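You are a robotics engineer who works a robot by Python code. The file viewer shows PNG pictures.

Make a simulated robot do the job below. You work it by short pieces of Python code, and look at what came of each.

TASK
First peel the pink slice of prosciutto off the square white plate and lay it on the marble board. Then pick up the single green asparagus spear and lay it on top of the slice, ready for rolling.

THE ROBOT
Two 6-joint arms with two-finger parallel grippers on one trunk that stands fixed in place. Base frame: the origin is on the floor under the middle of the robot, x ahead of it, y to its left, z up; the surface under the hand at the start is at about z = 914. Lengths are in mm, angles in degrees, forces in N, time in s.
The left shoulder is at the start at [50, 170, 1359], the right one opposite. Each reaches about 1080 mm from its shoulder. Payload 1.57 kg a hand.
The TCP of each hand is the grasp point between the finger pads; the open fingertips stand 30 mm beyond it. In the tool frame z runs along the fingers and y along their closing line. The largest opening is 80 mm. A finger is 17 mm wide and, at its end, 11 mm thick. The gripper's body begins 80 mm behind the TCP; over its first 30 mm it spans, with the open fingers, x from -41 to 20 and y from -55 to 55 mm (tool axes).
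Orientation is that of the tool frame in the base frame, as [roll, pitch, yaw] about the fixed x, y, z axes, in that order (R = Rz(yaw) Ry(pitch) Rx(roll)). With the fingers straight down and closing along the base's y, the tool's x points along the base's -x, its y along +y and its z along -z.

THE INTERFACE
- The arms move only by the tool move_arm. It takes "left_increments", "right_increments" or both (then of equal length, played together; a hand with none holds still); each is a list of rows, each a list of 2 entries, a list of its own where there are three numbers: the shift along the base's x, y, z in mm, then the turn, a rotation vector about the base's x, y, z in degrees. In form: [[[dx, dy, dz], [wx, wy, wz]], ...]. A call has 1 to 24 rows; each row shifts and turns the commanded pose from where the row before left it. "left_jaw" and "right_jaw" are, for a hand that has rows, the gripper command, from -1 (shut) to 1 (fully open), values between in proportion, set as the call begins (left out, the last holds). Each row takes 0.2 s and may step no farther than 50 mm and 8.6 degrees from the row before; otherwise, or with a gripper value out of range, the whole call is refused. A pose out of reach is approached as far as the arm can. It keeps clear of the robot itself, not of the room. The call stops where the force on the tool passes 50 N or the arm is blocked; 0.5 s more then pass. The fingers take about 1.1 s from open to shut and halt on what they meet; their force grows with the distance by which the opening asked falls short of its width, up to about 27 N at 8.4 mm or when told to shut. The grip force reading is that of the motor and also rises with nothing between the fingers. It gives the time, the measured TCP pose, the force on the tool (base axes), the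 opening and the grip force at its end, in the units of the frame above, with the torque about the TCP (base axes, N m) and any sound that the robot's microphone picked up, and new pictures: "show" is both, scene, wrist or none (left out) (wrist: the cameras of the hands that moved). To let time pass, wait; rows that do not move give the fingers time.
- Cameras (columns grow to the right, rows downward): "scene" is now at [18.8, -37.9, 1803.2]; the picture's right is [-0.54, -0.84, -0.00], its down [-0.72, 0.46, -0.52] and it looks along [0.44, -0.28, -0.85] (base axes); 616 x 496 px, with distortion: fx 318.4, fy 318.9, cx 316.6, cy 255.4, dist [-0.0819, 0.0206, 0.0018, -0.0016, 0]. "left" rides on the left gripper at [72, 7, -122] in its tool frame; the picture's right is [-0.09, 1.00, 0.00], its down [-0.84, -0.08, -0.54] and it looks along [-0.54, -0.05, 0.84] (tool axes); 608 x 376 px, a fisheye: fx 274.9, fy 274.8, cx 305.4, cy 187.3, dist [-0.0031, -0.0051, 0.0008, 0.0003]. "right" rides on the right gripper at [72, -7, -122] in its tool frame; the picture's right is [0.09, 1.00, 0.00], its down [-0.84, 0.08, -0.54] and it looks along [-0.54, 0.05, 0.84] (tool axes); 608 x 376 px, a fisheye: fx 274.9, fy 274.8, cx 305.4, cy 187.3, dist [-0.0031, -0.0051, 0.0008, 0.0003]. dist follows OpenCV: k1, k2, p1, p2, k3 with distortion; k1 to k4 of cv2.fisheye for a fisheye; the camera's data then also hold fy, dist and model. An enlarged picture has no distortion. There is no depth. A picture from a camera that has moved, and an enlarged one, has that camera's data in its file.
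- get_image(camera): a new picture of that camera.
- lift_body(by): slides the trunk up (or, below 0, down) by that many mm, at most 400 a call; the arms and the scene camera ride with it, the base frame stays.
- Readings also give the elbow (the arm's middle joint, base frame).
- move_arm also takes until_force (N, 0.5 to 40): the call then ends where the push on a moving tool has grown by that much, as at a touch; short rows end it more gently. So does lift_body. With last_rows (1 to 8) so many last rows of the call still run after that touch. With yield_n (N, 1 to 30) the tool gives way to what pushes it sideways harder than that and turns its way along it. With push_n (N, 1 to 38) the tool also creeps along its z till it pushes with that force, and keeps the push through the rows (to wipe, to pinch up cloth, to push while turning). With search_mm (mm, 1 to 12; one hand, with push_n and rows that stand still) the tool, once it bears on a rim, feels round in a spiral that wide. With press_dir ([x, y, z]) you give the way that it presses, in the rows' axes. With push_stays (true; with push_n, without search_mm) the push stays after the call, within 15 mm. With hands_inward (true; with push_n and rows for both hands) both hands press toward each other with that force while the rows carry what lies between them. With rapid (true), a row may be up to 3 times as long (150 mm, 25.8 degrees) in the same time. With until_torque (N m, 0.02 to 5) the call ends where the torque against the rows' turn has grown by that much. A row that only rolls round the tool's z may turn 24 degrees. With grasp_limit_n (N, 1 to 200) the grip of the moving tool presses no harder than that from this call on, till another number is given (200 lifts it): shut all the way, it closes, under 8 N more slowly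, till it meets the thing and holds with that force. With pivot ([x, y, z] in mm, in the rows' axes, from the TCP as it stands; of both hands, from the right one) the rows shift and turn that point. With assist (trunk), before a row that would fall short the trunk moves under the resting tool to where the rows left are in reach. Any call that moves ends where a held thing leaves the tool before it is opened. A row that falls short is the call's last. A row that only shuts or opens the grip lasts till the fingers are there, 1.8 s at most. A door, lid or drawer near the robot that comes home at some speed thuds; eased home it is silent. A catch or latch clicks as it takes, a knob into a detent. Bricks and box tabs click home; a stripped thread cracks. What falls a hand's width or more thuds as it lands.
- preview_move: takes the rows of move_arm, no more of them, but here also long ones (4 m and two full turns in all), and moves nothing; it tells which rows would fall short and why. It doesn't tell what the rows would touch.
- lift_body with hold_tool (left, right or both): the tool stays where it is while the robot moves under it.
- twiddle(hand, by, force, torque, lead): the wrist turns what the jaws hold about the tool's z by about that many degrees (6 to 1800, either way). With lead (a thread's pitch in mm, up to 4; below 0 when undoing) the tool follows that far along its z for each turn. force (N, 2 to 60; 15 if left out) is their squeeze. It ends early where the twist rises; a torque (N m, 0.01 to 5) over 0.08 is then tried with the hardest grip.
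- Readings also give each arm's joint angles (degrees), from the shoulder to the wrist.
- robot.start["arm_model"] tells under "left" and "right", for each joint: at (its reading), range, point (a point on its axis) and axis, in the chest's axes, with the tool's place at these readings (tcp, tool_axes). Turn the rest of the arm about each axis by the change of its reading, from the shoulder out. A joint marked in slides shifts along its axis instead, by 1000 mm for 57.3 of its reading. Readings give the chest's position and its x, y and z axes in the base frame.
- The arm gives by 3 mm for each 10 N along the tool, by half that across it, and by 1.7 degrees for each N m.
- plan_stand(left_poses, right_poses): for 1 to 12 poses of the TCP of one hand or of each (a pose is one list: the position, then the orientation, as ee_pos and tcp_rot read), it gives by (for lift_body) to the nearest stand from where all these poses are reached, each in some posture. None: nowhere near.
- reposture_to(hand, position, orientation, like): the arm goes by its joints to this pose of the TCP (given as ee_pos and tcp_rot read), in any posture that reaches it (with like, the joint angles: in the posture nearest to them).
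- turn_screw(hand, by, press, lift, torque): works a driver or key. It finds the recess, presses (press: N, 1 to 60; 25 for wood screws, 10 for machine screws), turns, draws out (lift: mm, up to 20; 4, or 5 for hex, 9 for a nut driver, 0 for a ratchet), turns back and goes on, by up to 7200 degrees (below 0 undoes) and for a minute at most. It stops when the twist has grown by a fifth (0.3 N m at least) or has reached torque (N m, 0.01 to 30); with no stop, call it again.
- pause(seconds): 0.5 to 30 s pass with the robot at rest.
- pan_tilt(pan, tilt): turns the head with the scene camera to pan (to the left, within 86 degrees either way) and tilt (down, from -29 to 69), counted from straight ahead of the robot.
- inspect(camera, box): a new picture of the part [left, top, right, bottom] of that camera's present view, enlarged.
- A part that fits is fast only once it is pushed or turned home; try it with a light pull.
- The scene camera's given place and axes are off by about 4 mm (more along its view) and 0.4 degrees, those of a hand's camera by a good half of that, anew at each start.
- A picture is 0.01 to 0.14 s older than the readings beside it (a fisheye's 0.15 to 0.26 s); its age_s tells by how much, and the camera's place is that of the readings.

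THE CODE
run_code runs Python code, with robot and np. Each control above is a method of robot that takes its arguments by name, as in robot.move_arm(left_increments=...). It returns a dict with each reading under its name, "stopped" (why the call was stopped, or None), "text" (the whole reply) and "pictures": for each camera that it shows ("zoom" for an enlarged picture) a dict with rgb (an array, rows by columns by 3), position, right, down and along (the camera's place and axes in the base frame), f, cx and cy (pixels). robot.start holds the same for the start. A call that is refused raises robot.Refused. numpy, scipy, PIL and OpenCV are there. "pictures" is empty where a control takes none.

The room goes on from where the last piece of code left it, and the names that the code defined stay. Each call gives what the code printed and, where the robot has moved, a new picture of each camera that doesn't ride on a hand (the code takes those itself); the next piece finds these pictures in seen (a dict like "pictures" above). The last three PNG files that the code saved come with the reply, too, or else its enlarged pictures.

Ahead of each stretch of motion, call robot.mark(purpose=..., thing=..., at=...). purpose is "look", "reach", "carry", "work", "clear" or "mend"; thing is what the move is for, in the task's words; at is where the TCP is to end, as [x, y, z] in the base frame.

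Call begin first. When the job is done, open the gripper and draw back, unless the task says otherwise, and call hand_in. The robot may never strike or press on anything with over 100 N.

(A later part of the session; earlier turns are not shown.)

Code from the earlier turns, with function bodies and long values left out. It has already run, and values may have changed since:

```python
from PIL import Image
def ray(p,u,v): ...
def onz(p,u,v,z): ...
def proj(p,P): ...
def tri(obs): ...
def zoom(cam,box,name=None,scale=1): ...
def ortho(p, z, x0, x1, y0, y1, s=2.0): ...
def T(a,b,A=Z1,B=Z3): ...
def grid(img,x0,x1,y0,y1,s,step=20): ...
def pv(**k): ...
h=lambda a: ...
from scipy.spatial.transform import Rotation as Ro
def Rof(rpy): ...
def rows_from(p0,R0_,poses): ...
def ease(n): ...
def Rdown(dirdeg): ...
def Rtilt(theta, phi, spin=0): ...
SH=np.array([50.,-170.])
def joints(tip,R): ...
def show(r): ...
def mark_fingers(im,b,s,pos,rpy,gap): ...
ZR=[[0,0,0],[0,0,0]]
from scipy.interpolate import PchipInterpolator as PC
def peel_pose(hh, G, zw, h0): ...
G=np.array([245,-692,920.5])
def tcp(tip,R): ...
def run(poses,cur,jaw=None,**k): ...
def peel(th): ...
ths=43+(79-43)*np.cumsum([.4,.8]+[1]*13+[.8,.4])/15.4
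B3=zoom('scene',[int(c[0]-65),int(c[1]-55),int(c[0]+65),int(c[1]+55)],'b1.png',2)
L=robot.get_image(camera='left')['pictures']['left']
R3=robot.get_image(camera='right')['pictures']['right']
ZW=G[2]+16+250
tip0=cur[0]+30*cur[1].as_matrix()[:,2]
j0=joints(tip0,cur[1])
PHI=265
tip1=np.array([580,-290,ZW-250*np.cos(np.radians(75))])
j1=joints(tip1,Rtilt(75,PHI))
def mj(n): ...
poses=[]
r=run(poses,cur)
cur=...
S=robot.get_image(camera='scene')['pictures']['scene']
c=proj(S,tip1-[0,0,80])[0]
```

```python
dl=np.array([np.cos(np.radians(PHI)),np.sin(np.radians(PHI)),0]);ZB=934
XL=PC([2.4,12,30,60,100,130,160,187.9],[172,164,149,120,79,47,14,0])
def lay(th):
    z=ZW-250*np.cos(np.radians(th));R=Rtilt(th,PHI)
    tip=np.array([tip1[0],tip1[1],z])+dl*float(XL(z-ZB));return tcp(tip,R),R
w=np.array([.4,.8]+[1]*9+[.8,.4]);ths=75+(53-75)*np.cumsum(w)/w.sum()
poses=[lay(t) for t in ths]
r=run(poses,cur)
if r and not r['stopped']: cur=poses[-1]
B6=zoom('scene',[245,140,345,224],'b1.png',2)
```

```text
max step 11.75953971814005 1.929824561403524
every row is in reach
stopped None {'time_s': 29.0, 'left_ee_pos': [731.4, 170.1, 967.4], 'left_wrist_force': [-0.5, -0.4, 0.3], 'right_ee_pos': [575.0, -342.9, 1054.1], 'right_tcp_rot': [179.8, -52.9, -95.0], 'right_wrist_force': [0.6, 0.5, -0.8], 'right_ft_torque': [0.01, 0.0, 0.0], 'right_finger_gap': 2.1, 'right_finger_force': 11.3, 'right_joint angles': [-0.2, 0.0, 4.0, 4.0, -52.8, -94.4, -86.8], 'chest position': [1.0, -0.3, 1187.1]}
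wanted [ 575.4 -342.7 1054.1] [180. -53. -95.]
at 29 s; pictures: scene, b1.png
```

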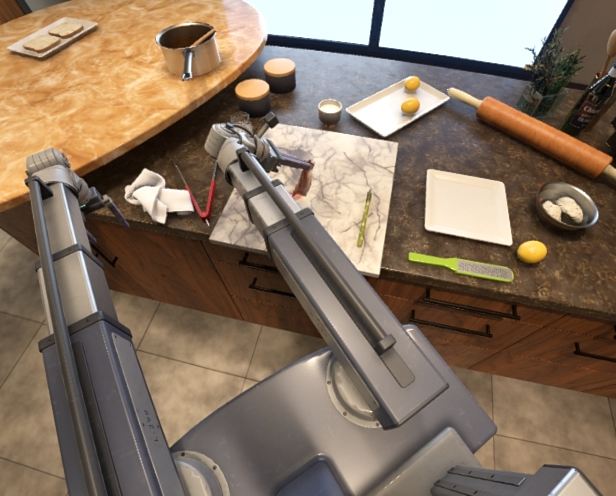

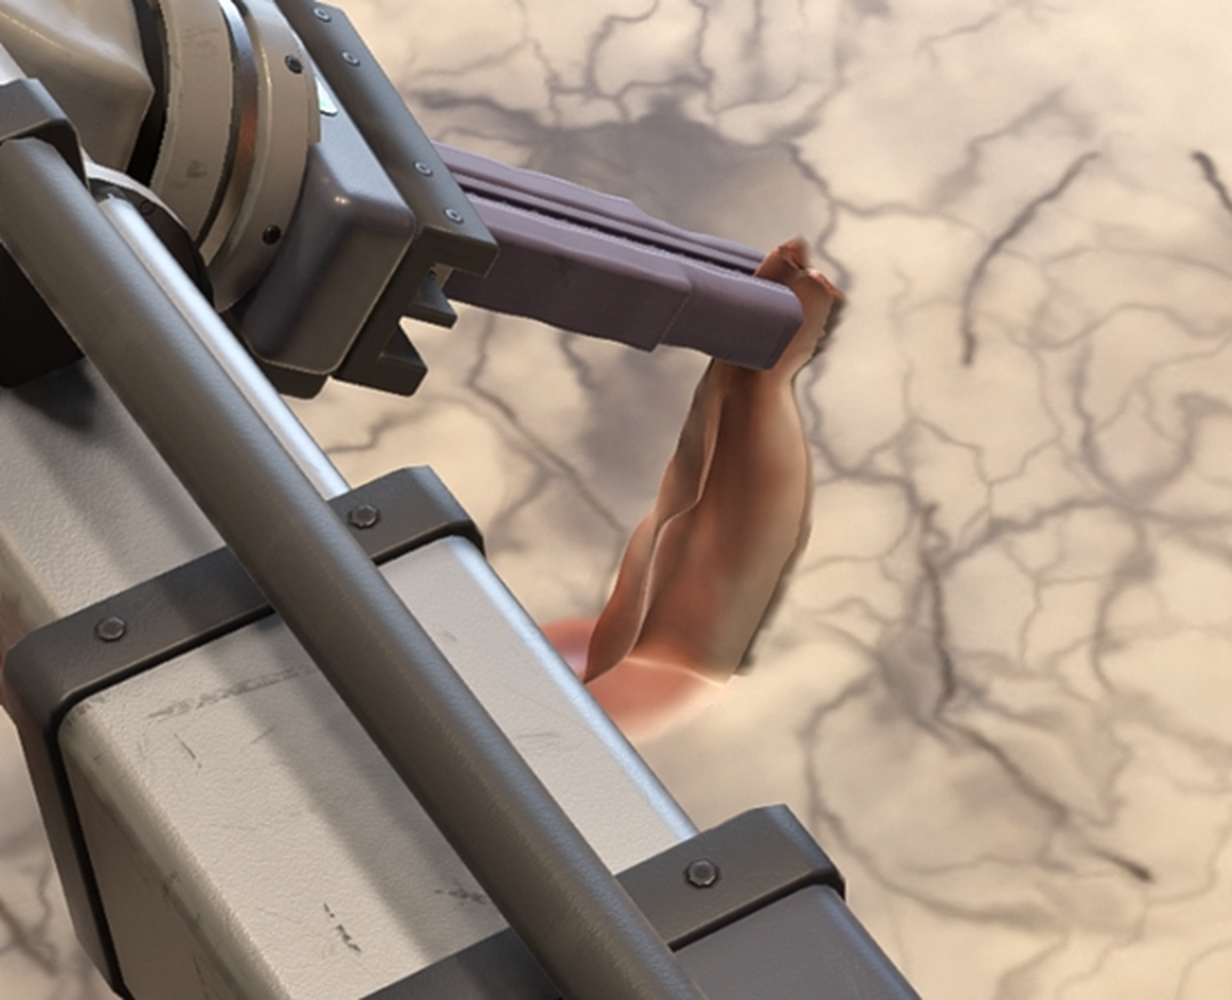

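```python
hnow=ZW-250*np.cos(np.radians(53))-ZB;xnow=float(XL(hnow))
XL=PC([2.4,12,30,60,hnow],[170,165,153,125,xnow])
w=np.array([.4,.8]+[1]*7+[.8,.4]);ths=53+(30-53)*np.cumsum(w)/w.sum()
poses=[lay(t) for t in ths]
r=run(poses,cur)
if r and not r['stopped']: cur=poses[-1]
B7=zoom('scene',[265,140,365,224],'b1.png',2)
A8=zoom('right',[194,80,414,300],'a1.png',2)
```

```text
max step 12.554580575330146 2.4468085106383053
every row is in reach
stopped None {'time_s': 31.6, 'left_ee_pos': [731.3, 169.9, 967.5], 'left_wrist_force': [-0.7, -0.2, -0.3], 'right_ee_pos': [567.8, -423.6, 996.5], 'right_tcp_rot': [180.0, -29.9, -95.1], 'right_wrist_force': [0.6, -0.3, -0.2], 'right_ft_torque': [-0.03, 0.01, 0.02], 'right_finger_gap': 2.1, 'right_finger_force': 11.4, 'right_joint angles': [15.2, 0.0, 4.2, 4.2, -29.6, -84.9, -98.8], 'chest position': [0.9, -0.5, 1187.1]}
wanted [ 568.4 -422.6  996. ] [180. -30. -95.]
at 32 s; pictures: scene, b1.png, a1.png
```

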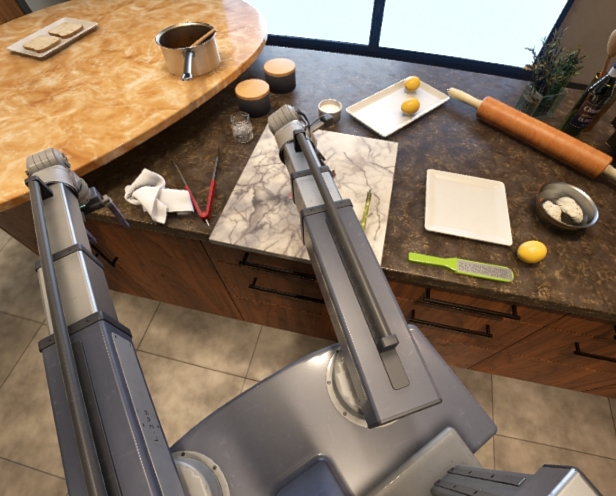

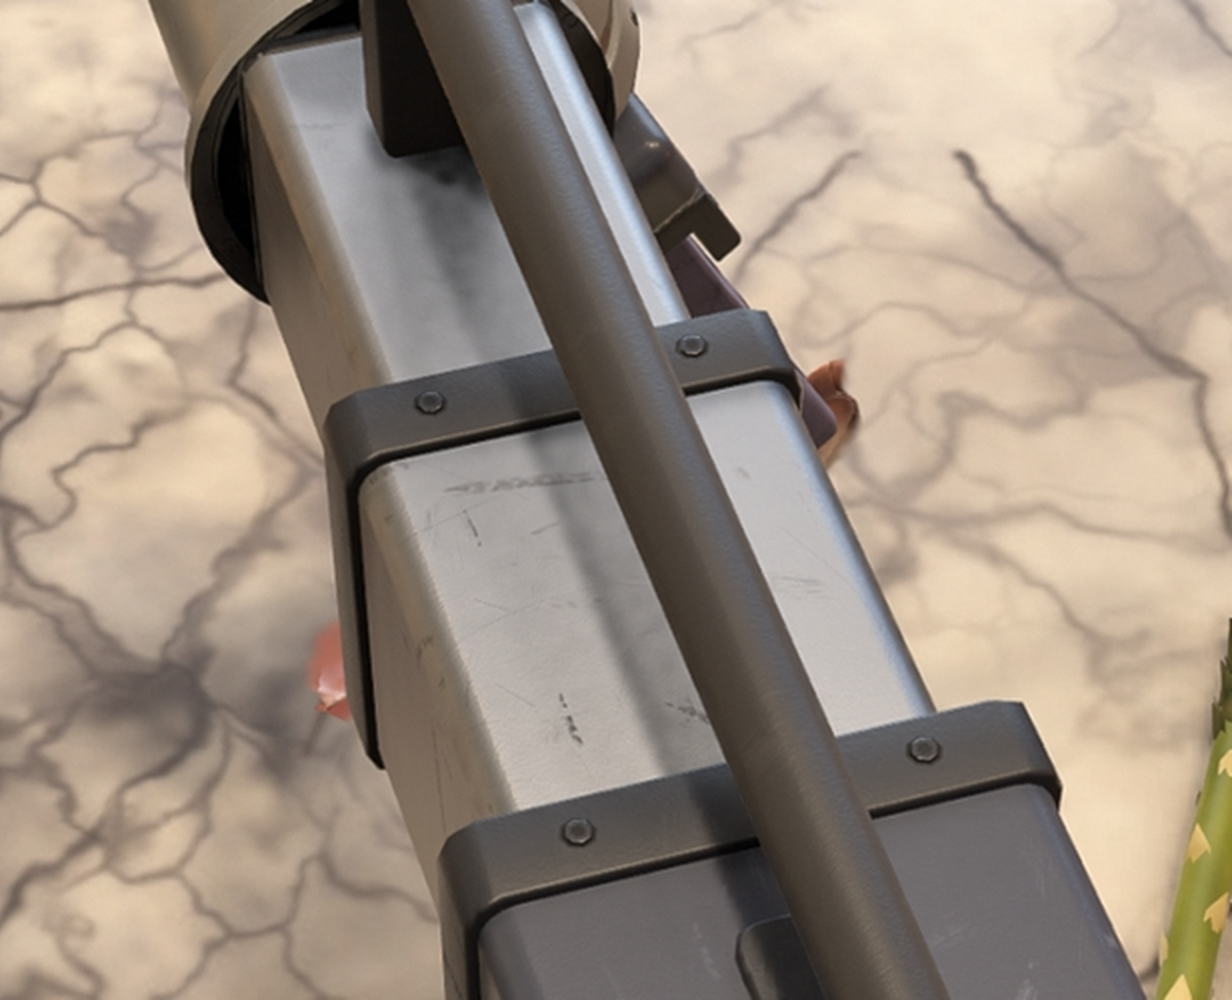

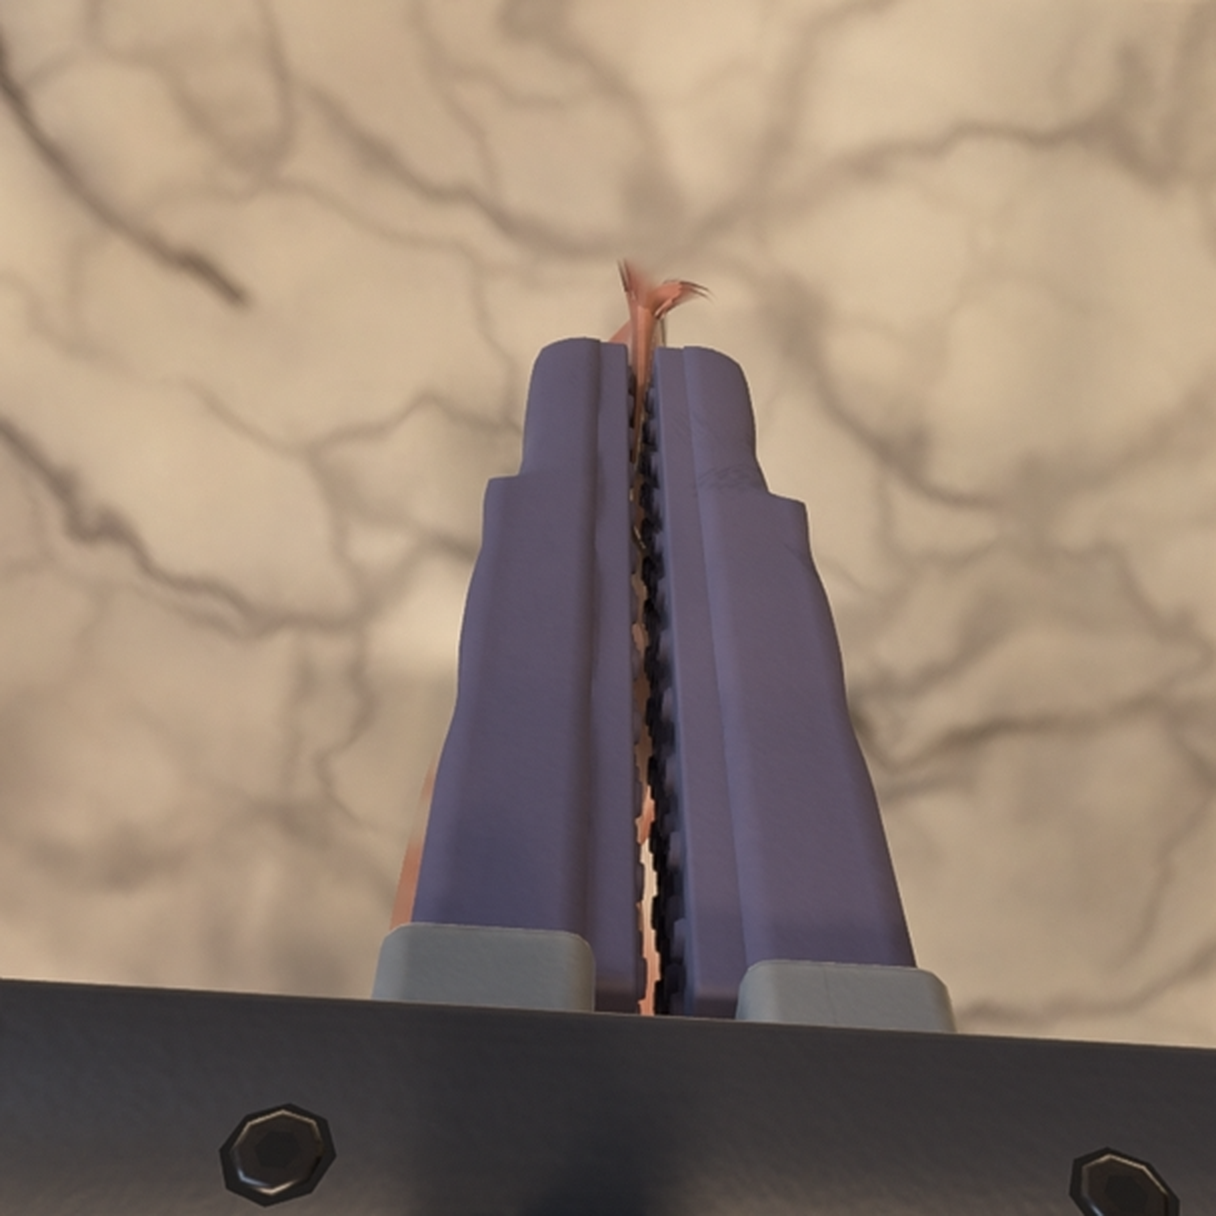

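```python
print('free end',onz(B7,*h((310,680)),935))
ths=[29,27,24.5,22,19.5,17,14.5,12,10,9]
poses=[lay(t) for t in ths]
r=run(poses,cur)
if r and not r['stopped']: cur=poses[-1]
B8=zoom('scene',[280,160,350,218],'b1.png',2)
A9=zoom('right',[194,80,414,300],'a1.png',2)
```

```text
free end [ 588.  -306.6  935. ]
max step 6.256441289229251 2.5000000000000053
every row is in reach
stopped None {'time_s': 34.7, 'left_ee_pos': [731.3, 169.7, 967.5], 'left_wrist_force': [1.0, 0.0, 0.1], 'right_ee_pos': [567.1, -454.7, 969.2], 'right_tcp_rot': [-179.9, -9.2, -95.2], 'right_wrist_force': [0.6, 0.1, 0.5], 'right_ft_torque': [0.01, -0.01, -0.03], 'right_finger_gap': 2.1, 'right_finger_force': 11.3, 'right_joint angles': [25.7, 0.0, 5.0, 5.0, -8.5, -86.7, -110.2], 'chest position': [0.9, -0.6, 1187.1]}
wanted [ 565.7 -453.1  969.2] [180.  -9. -95.]
at 35 s; pictures: scene, b1.png, a1.png
```

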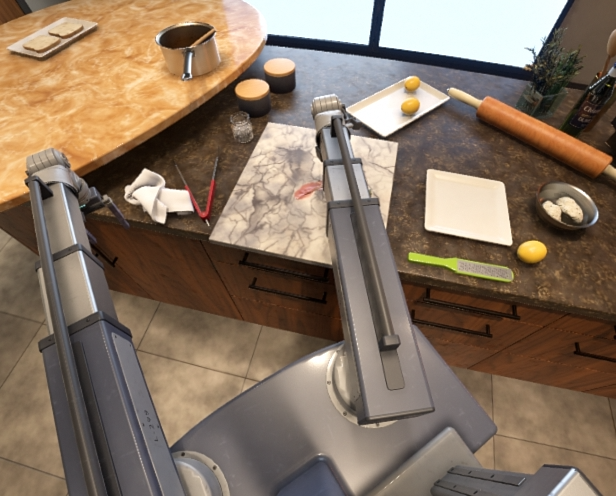

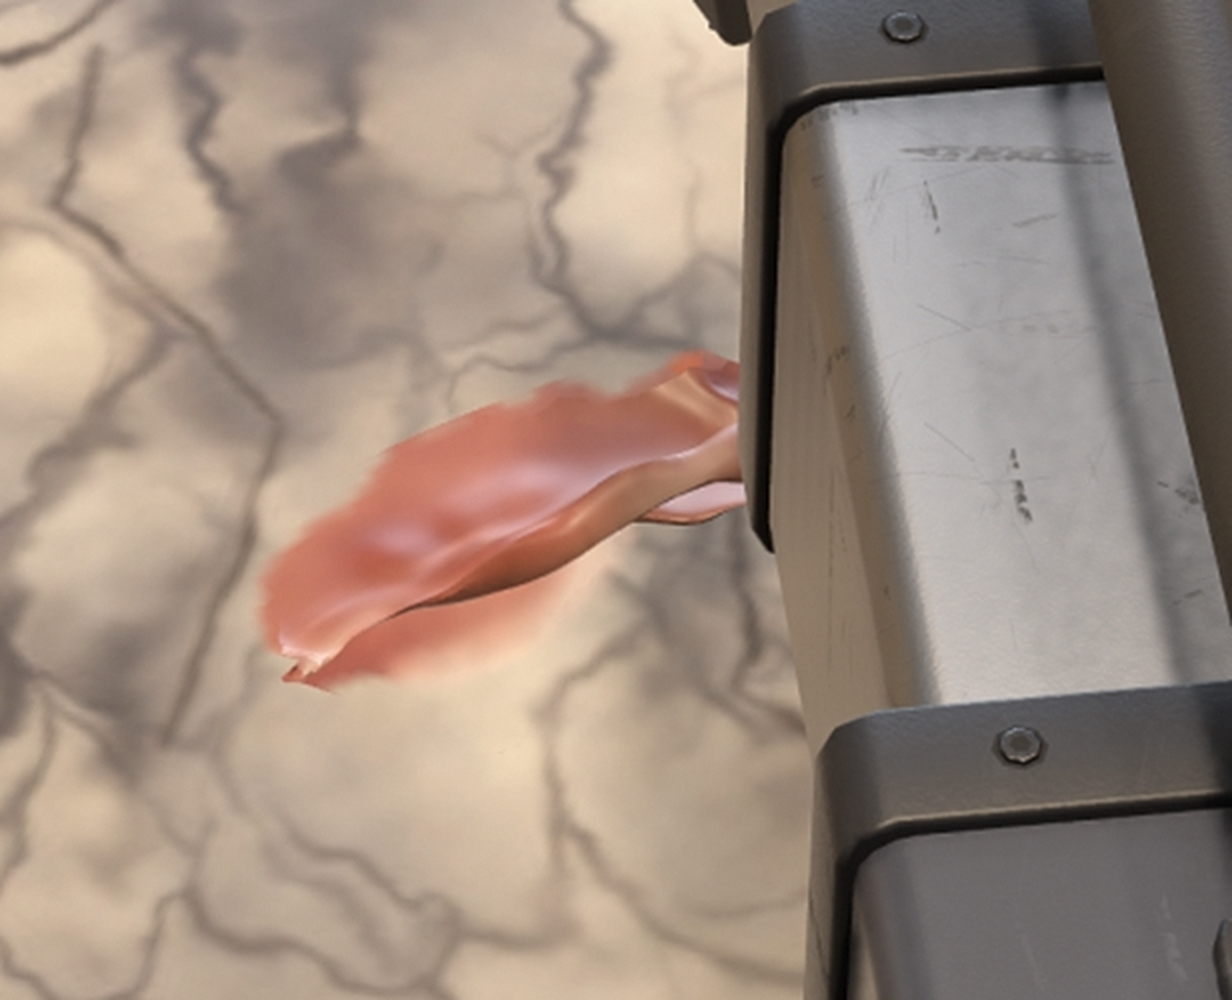

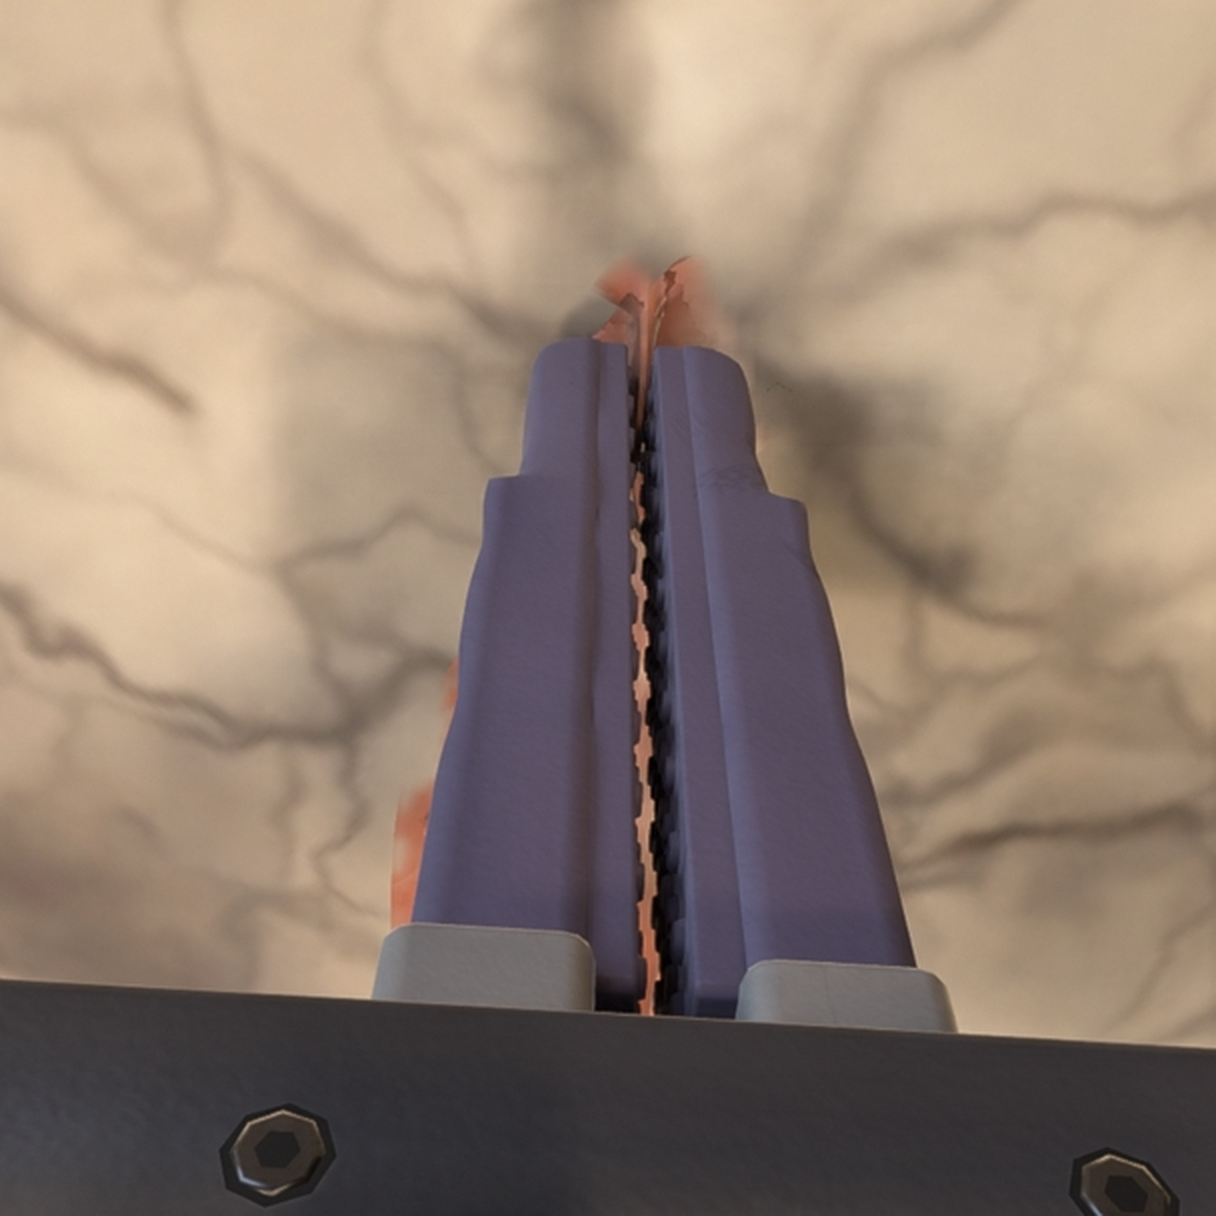

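```python
b=(500,650,-500,-280)
a=grid(ortho(B8,935,*b,s=4),*b,4,20);c=grid(ortho(A9,935,*b,s=4),*b,4,20)
Image.fromarray(np.vstack([np.array(a),np.array(c)])).save('o1.png')
B9=zoom('scene',[288,174,328,207],'b1.png',2)
A10=zoom('right',[270,110,350,190],'a1.png',2)
```

```text
at 35 s; pictures: o1.png, b1.png, a1.png
```

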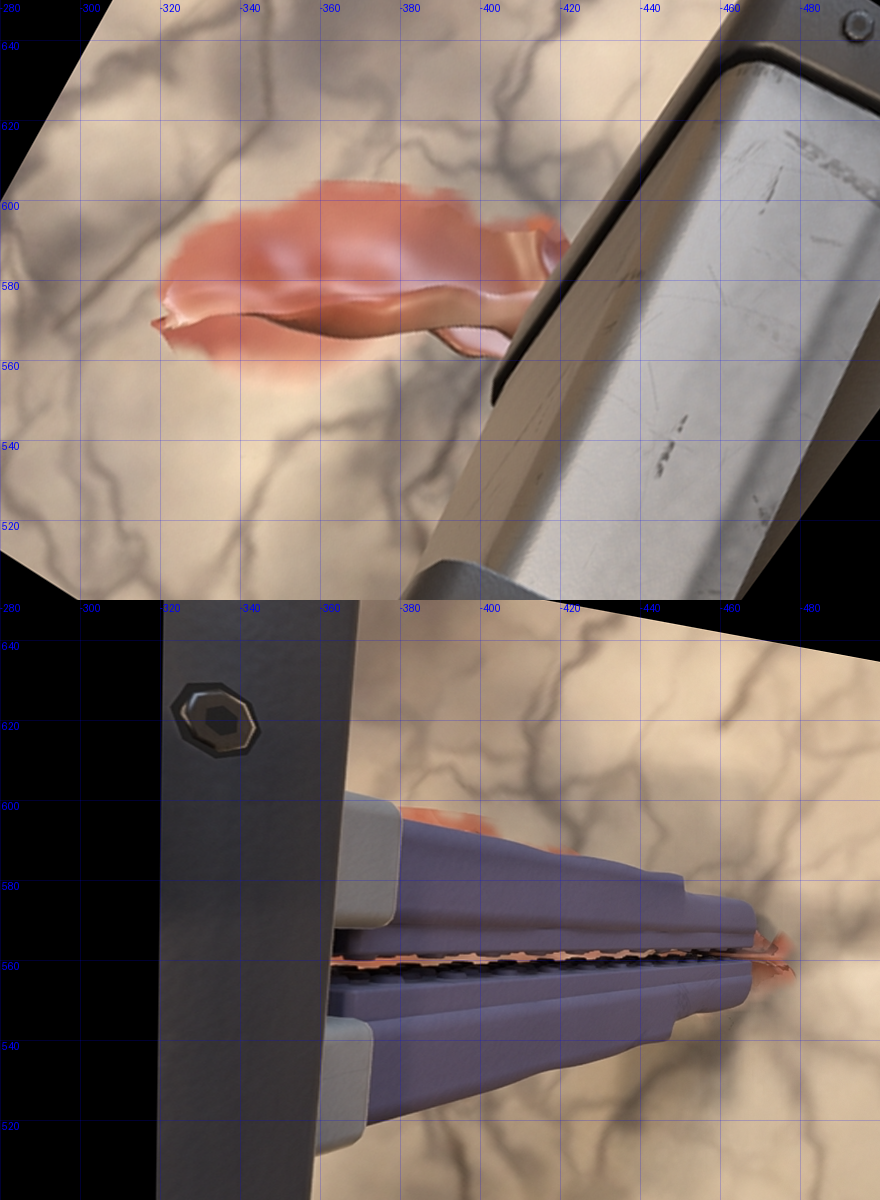

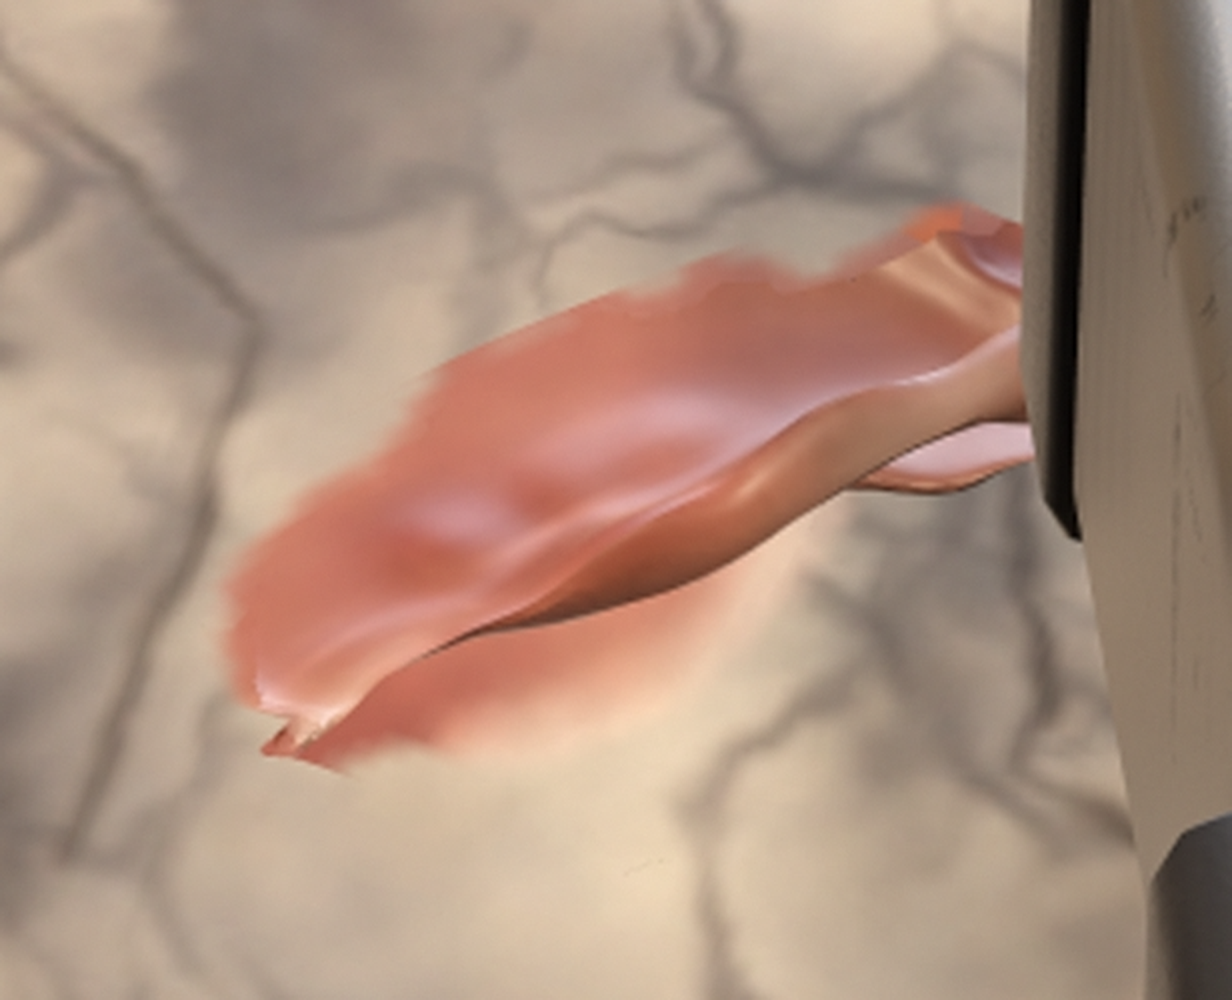

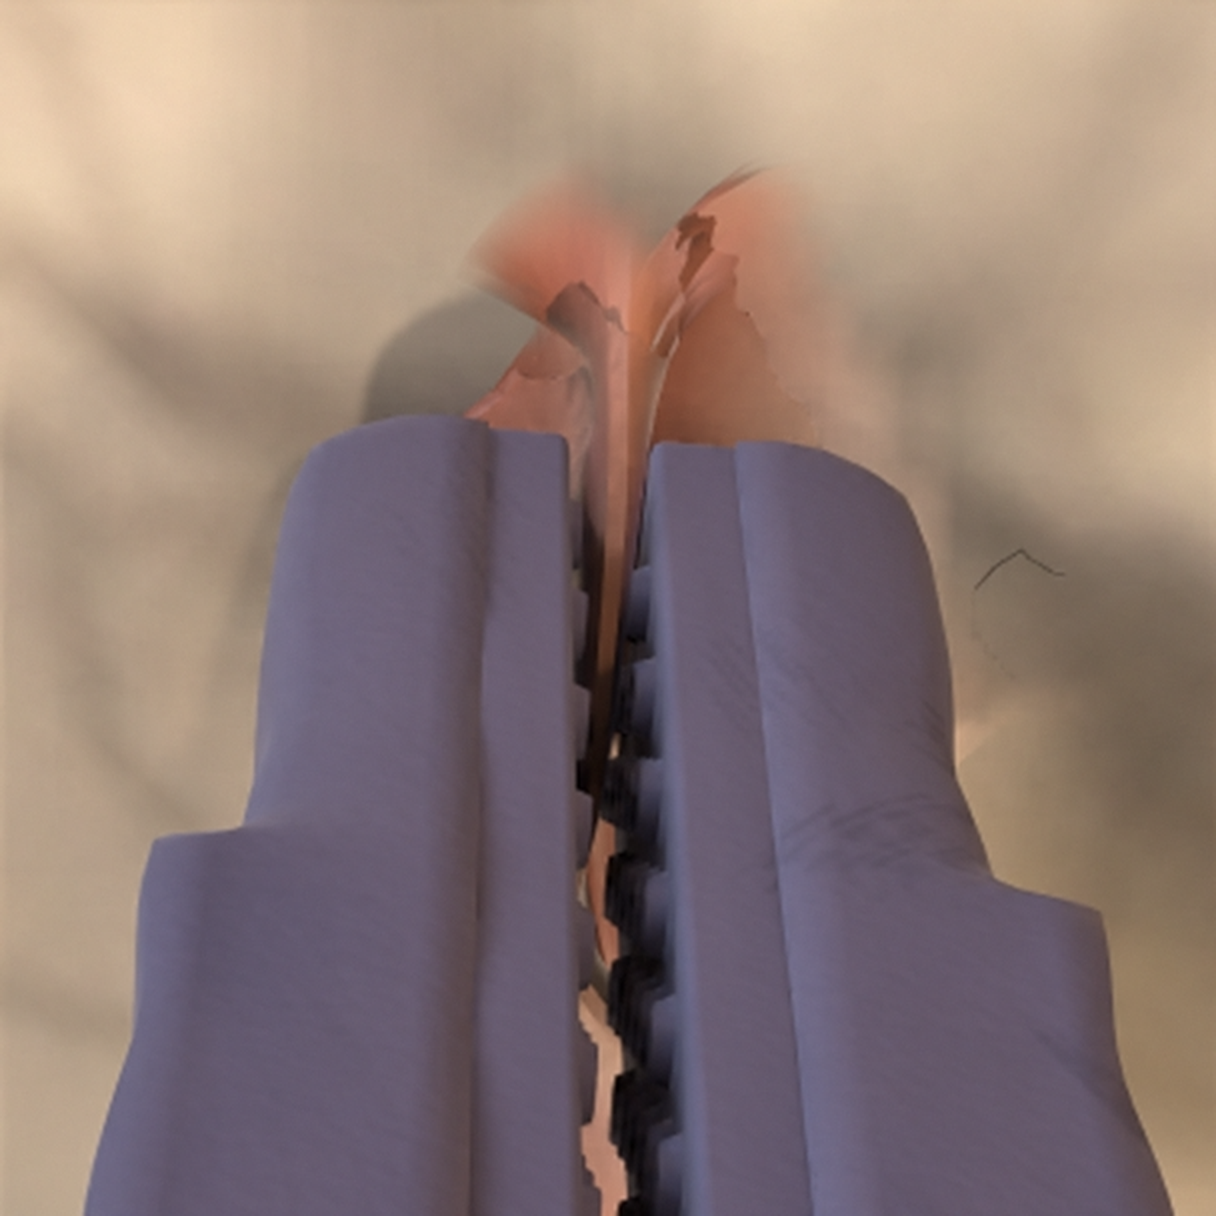

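```python
robot.mark(purpose='clear',thing='pink slice of prosciutto',at=[566,-454,969])
r=robot.move_arm(right_increments=[ZR]*3,right_jaw=0.1);show(r)
B8=zoom('scene',[280,160,350,218],'b1.png',2)
A9=zoom('right',[194,80,414,300],'a1.png',2)
```

```text
stopped None {'time_s': 36.3, 'left_ee_pos': [731.4, 169.8, 967.4], 'left_wrist_force': [-0.3, -0.9, 0.1], 'right_ee_pos': [567.0, -454.6, 969.1], 'right_tcp_rot': [180.0, -9.1, -95.2], 'right_wrist_force': [0.3, 0.5, -0.2], 'right_mean force': [-0.11, 0.11, -0.2], 'right_ft_torque': [-0.03, -0.03, 0.01], 'right_finger_gap': 44.2, 'right_finger_force': 0.1, 'right_joint angles': [25.7, 0.0, 5.0, 5.0, -8.4, -86.8, -110.2], 'chest position': [1.0, -0.6, 1187.1]}
at 36 s; pictures: scene, b1.png, a1.png
```

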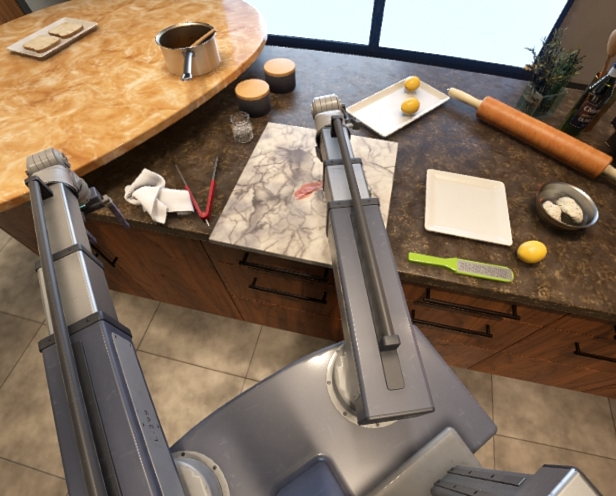

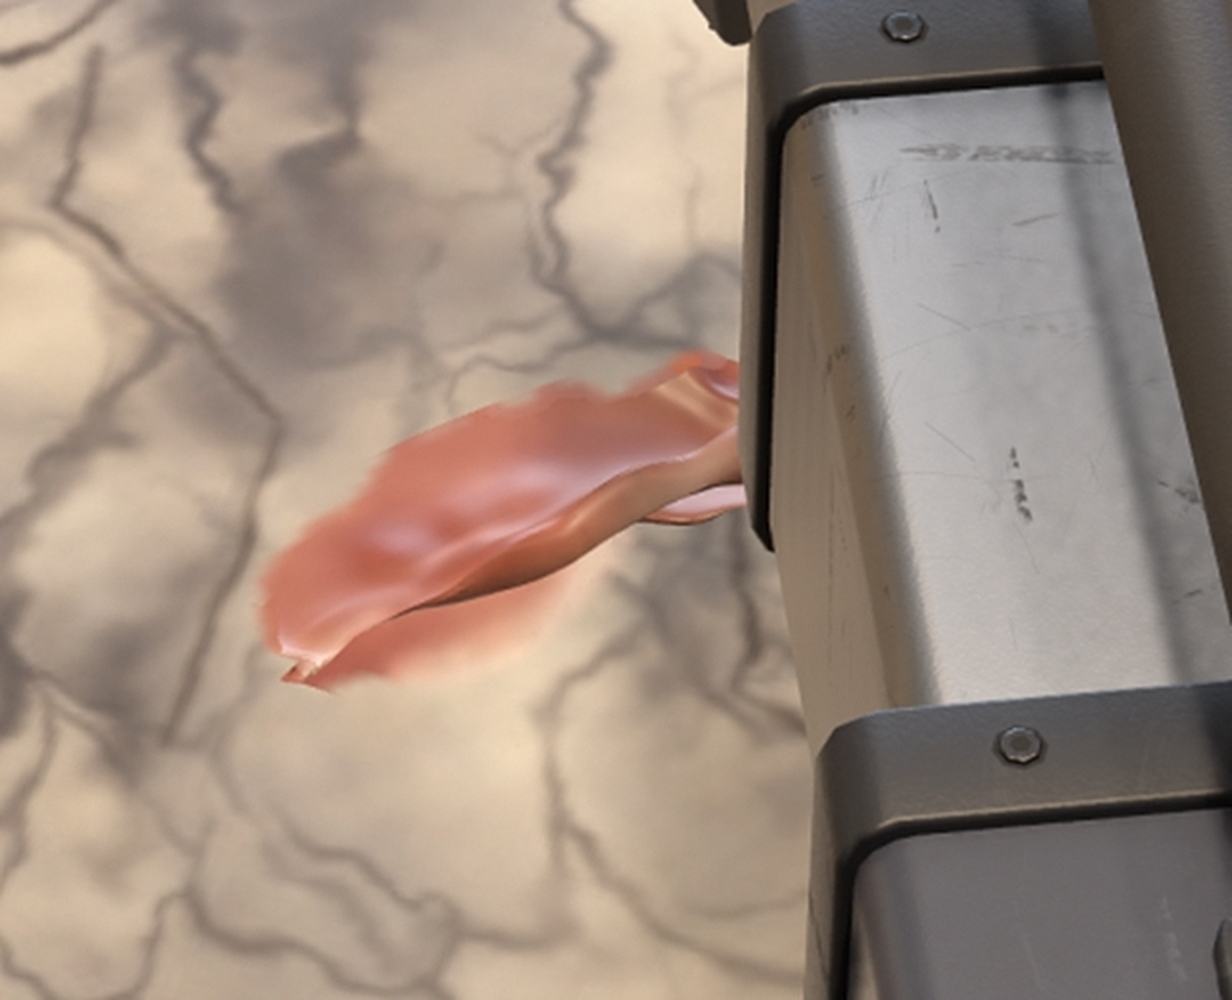

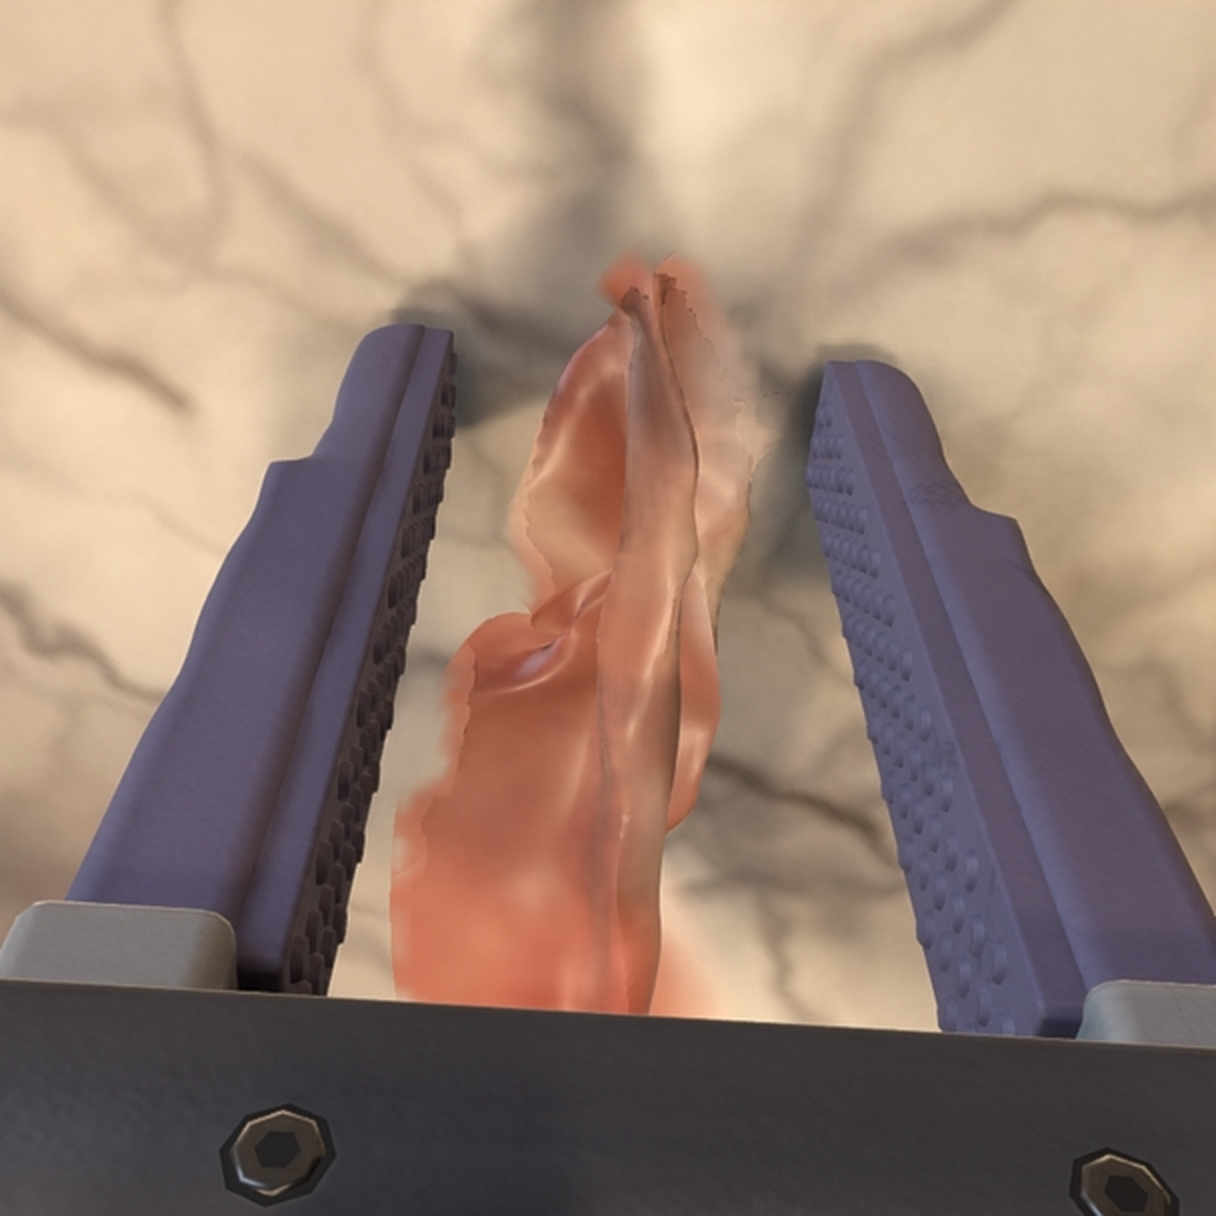

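```python
from scipy.spatial.transform import Slerp
def goto(P,R,n,jaw=None,**k):
    global cur
    sl=Slerp([0,1],Ro.concatenate([cur[1],R]));zw=(cur[0]-220*cur[1].as_matrix()[:,2])[2];poses=[]
    for t in ease(n):
        Q=sl(min(t,1));p=np.zeros(3);p[:2]=cur[0][:2]+(np.array(P[:2])-cur[0][:2])*t;p[2]=zw+220*Q.as_matrix()[2,2];poses.append((p,Q))
    r=run(poses,cur,jaw,**k)
    if r and not r['stopped']: cur=poses[-1]
    return r
def lift(by,**k):
    global cur
    r=robot.lift_body(by=by,**k);show(r)
    if r['stopped']: cur=(np.array([cur[0][0],cur[0][1],r['right_ee_pos'][2]]),cur[1])
    else: cur=(cur[0]+[0,0,by],cur[1])
    return r
def jw(g): return g/40-1
def look(r,b=(500,650,-500,-290),box=[184,20,424,260]):
    A=zoom('right',box,'a1.png',2)
    a=grid(ortho(A,935,*b,s=5),*b,5,10);mark_fingers(a,b,5,r['right_ee_pos'],r['right_tcp_rot'],r['right_finger_gap']);a.save('o1.png');return A
robot.mark(purpose='mend',thing='pink slice of prosciutto',at=[573,-350,965])
r=lift(20)
r=goto([573,-350],Rof([180,0,-90]),8,jw(22))
A11=look(r)
```

```text
stopped None {'time_s': 37.1, 'left_ee_pos': [732.8, 169.8, 987.2], 'left_wrist_force': [0.6, 0.2, 0.5], 'right_ee_pos': [565.4, -453.9, 991.2], 'right_tcp_rot': [180.0, -9.1, -95.2], 'right_wrist_force': [0.0, -0.4, 0.1], 'right_ft_torque': [-0.03, -0.03, -0.02], 'right_finger_gap': 44.2, 'right_finger_force': 0.1, 'right_joint angles': [25.7, 0.0, 5.0, 5.0, -8.4, -86.8, -110.2], 'chest position': [0.8, -0.3, 1208.6]}
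max step 18.99214738712523 1.8897547189238202
every row is in reach
stopped None {'time_s': 39.3, 'left_ee_pos': [732.7, 168.7, 987.2], 'left_wrist_force': [-0.3, -0.6, -0.3], 'right_ee_pos': [572.1, -350.7, 985.3], 'right_tcp_rot': [179.9, -0.1, -89.8], 'right_wrist_force': [0.6, 0.9, -0.8], 'right_ft_torque': [0.02, 0.0, -0.01], 'right_finger_gap': 21.8, 'right_finger_force': 0.2, 'right_joint angles': [19.1, 0.0, 4.4, 4.4, -0.2, -90.0, -109.2], 'chest position': [0.4, -0.6, 1207.6]}
wanted [ 573.  -350.   986.5] [-180.    0.  -90.]
at 39 s; pictures: scene, a1.png, o1.png
```

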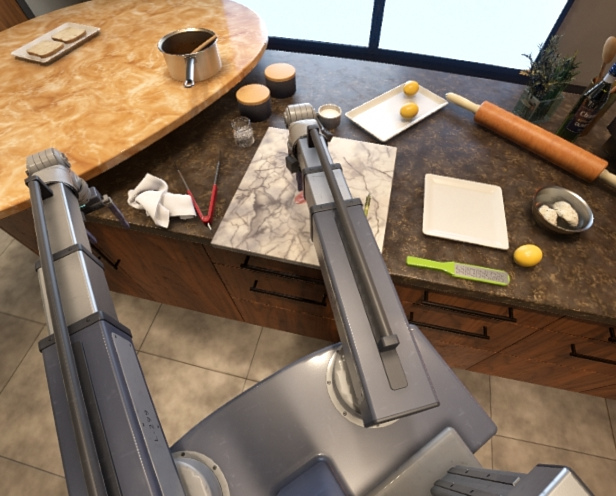

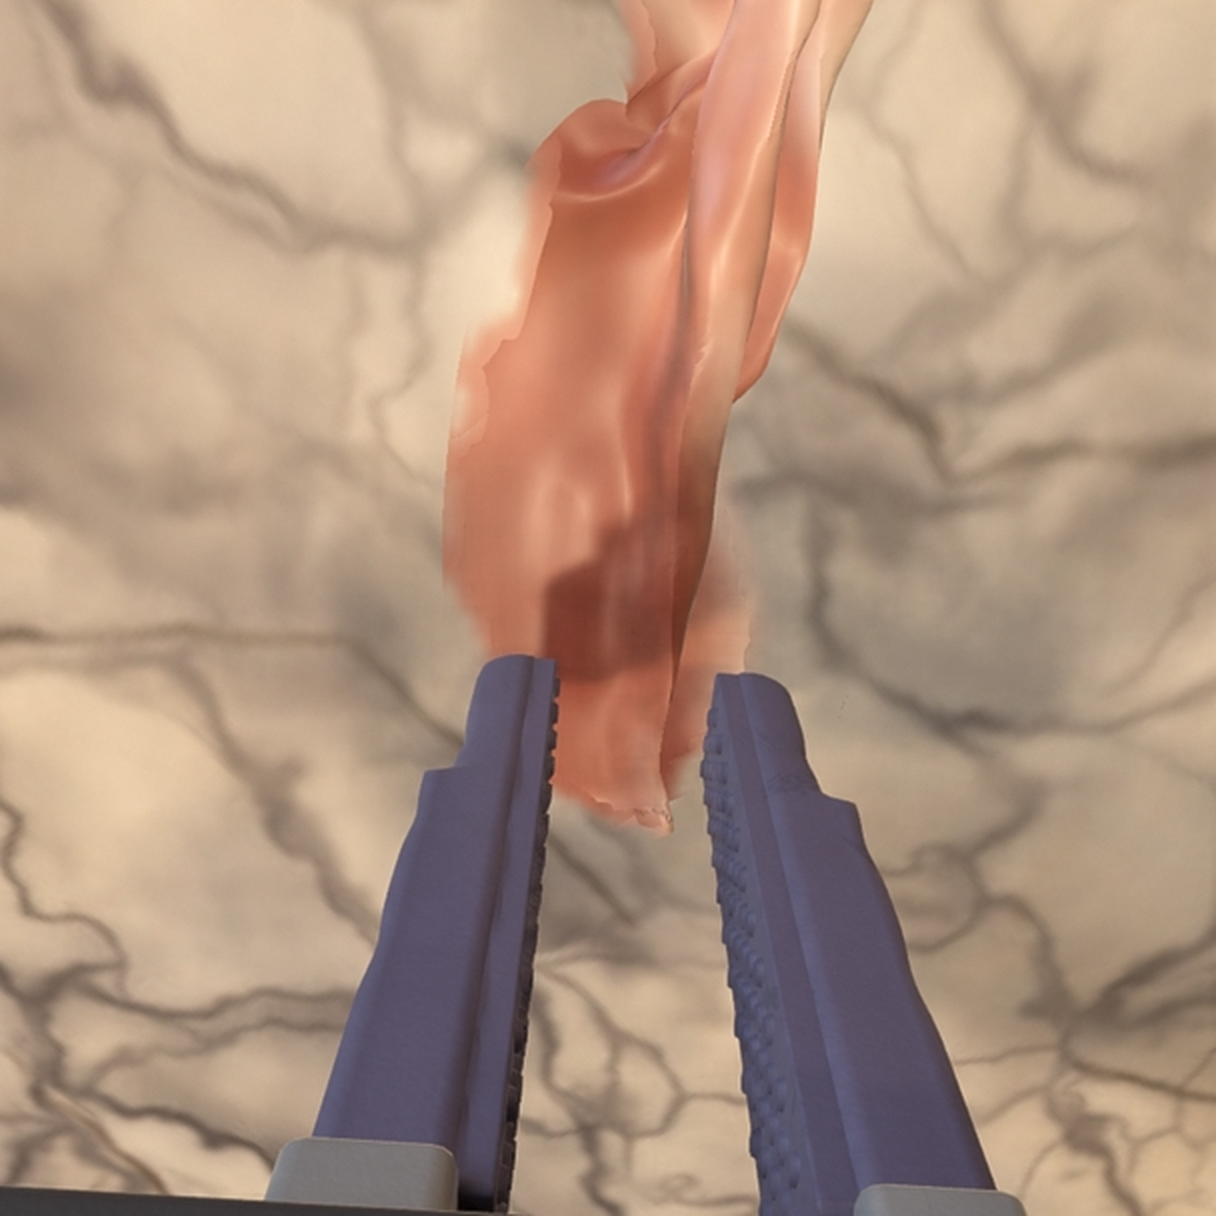

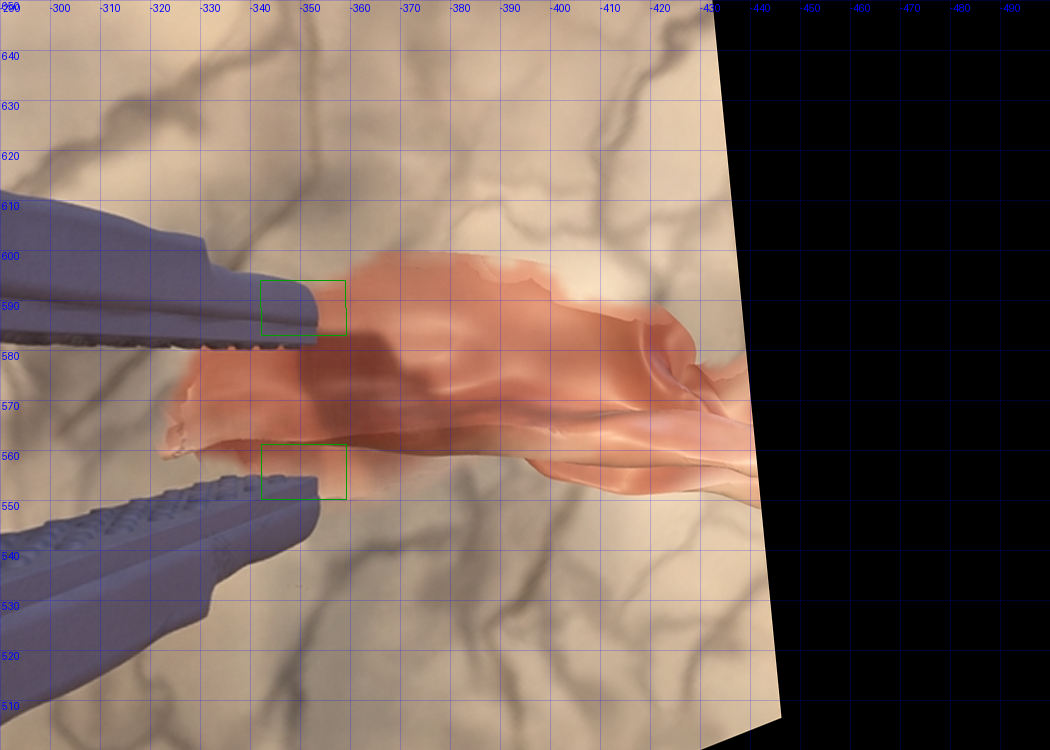

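```python
r=lift(-22,until_force=2.0)
print(r['right_ft_torque'])
A12=look(r)
```

```text
stopped the force on the tool changed by as much as was asked; the commanded pose is now the measured one {'time_s': 41.5, 'left_ee_pos': [731.4, 169.5, 966.1], 'left_wrist_force': [-0.7, -0.3, 0.1], 'right_ee_pos': [572.3, -350.8, 964.7], 'right_tcp_rot': [180.0, -0.2, -89.8], 'right_wrist_force': [0.0, -0.6, 9.2], 'right_ft_torque': [0.01, -0.02, -0.02], 'right_finger_gap': 22.0, 'right_finger_force': 0.0, 'right_joint angles': [19.0, 0.0, 4.4, 4.4, -0.2, -89.9, -109.2], 'chest position': [0.4, -0.2, 1185.3]}
[0.01, -0.02, -0.02]
at 42 s; pictures: scene, a1.png, o1.png
```

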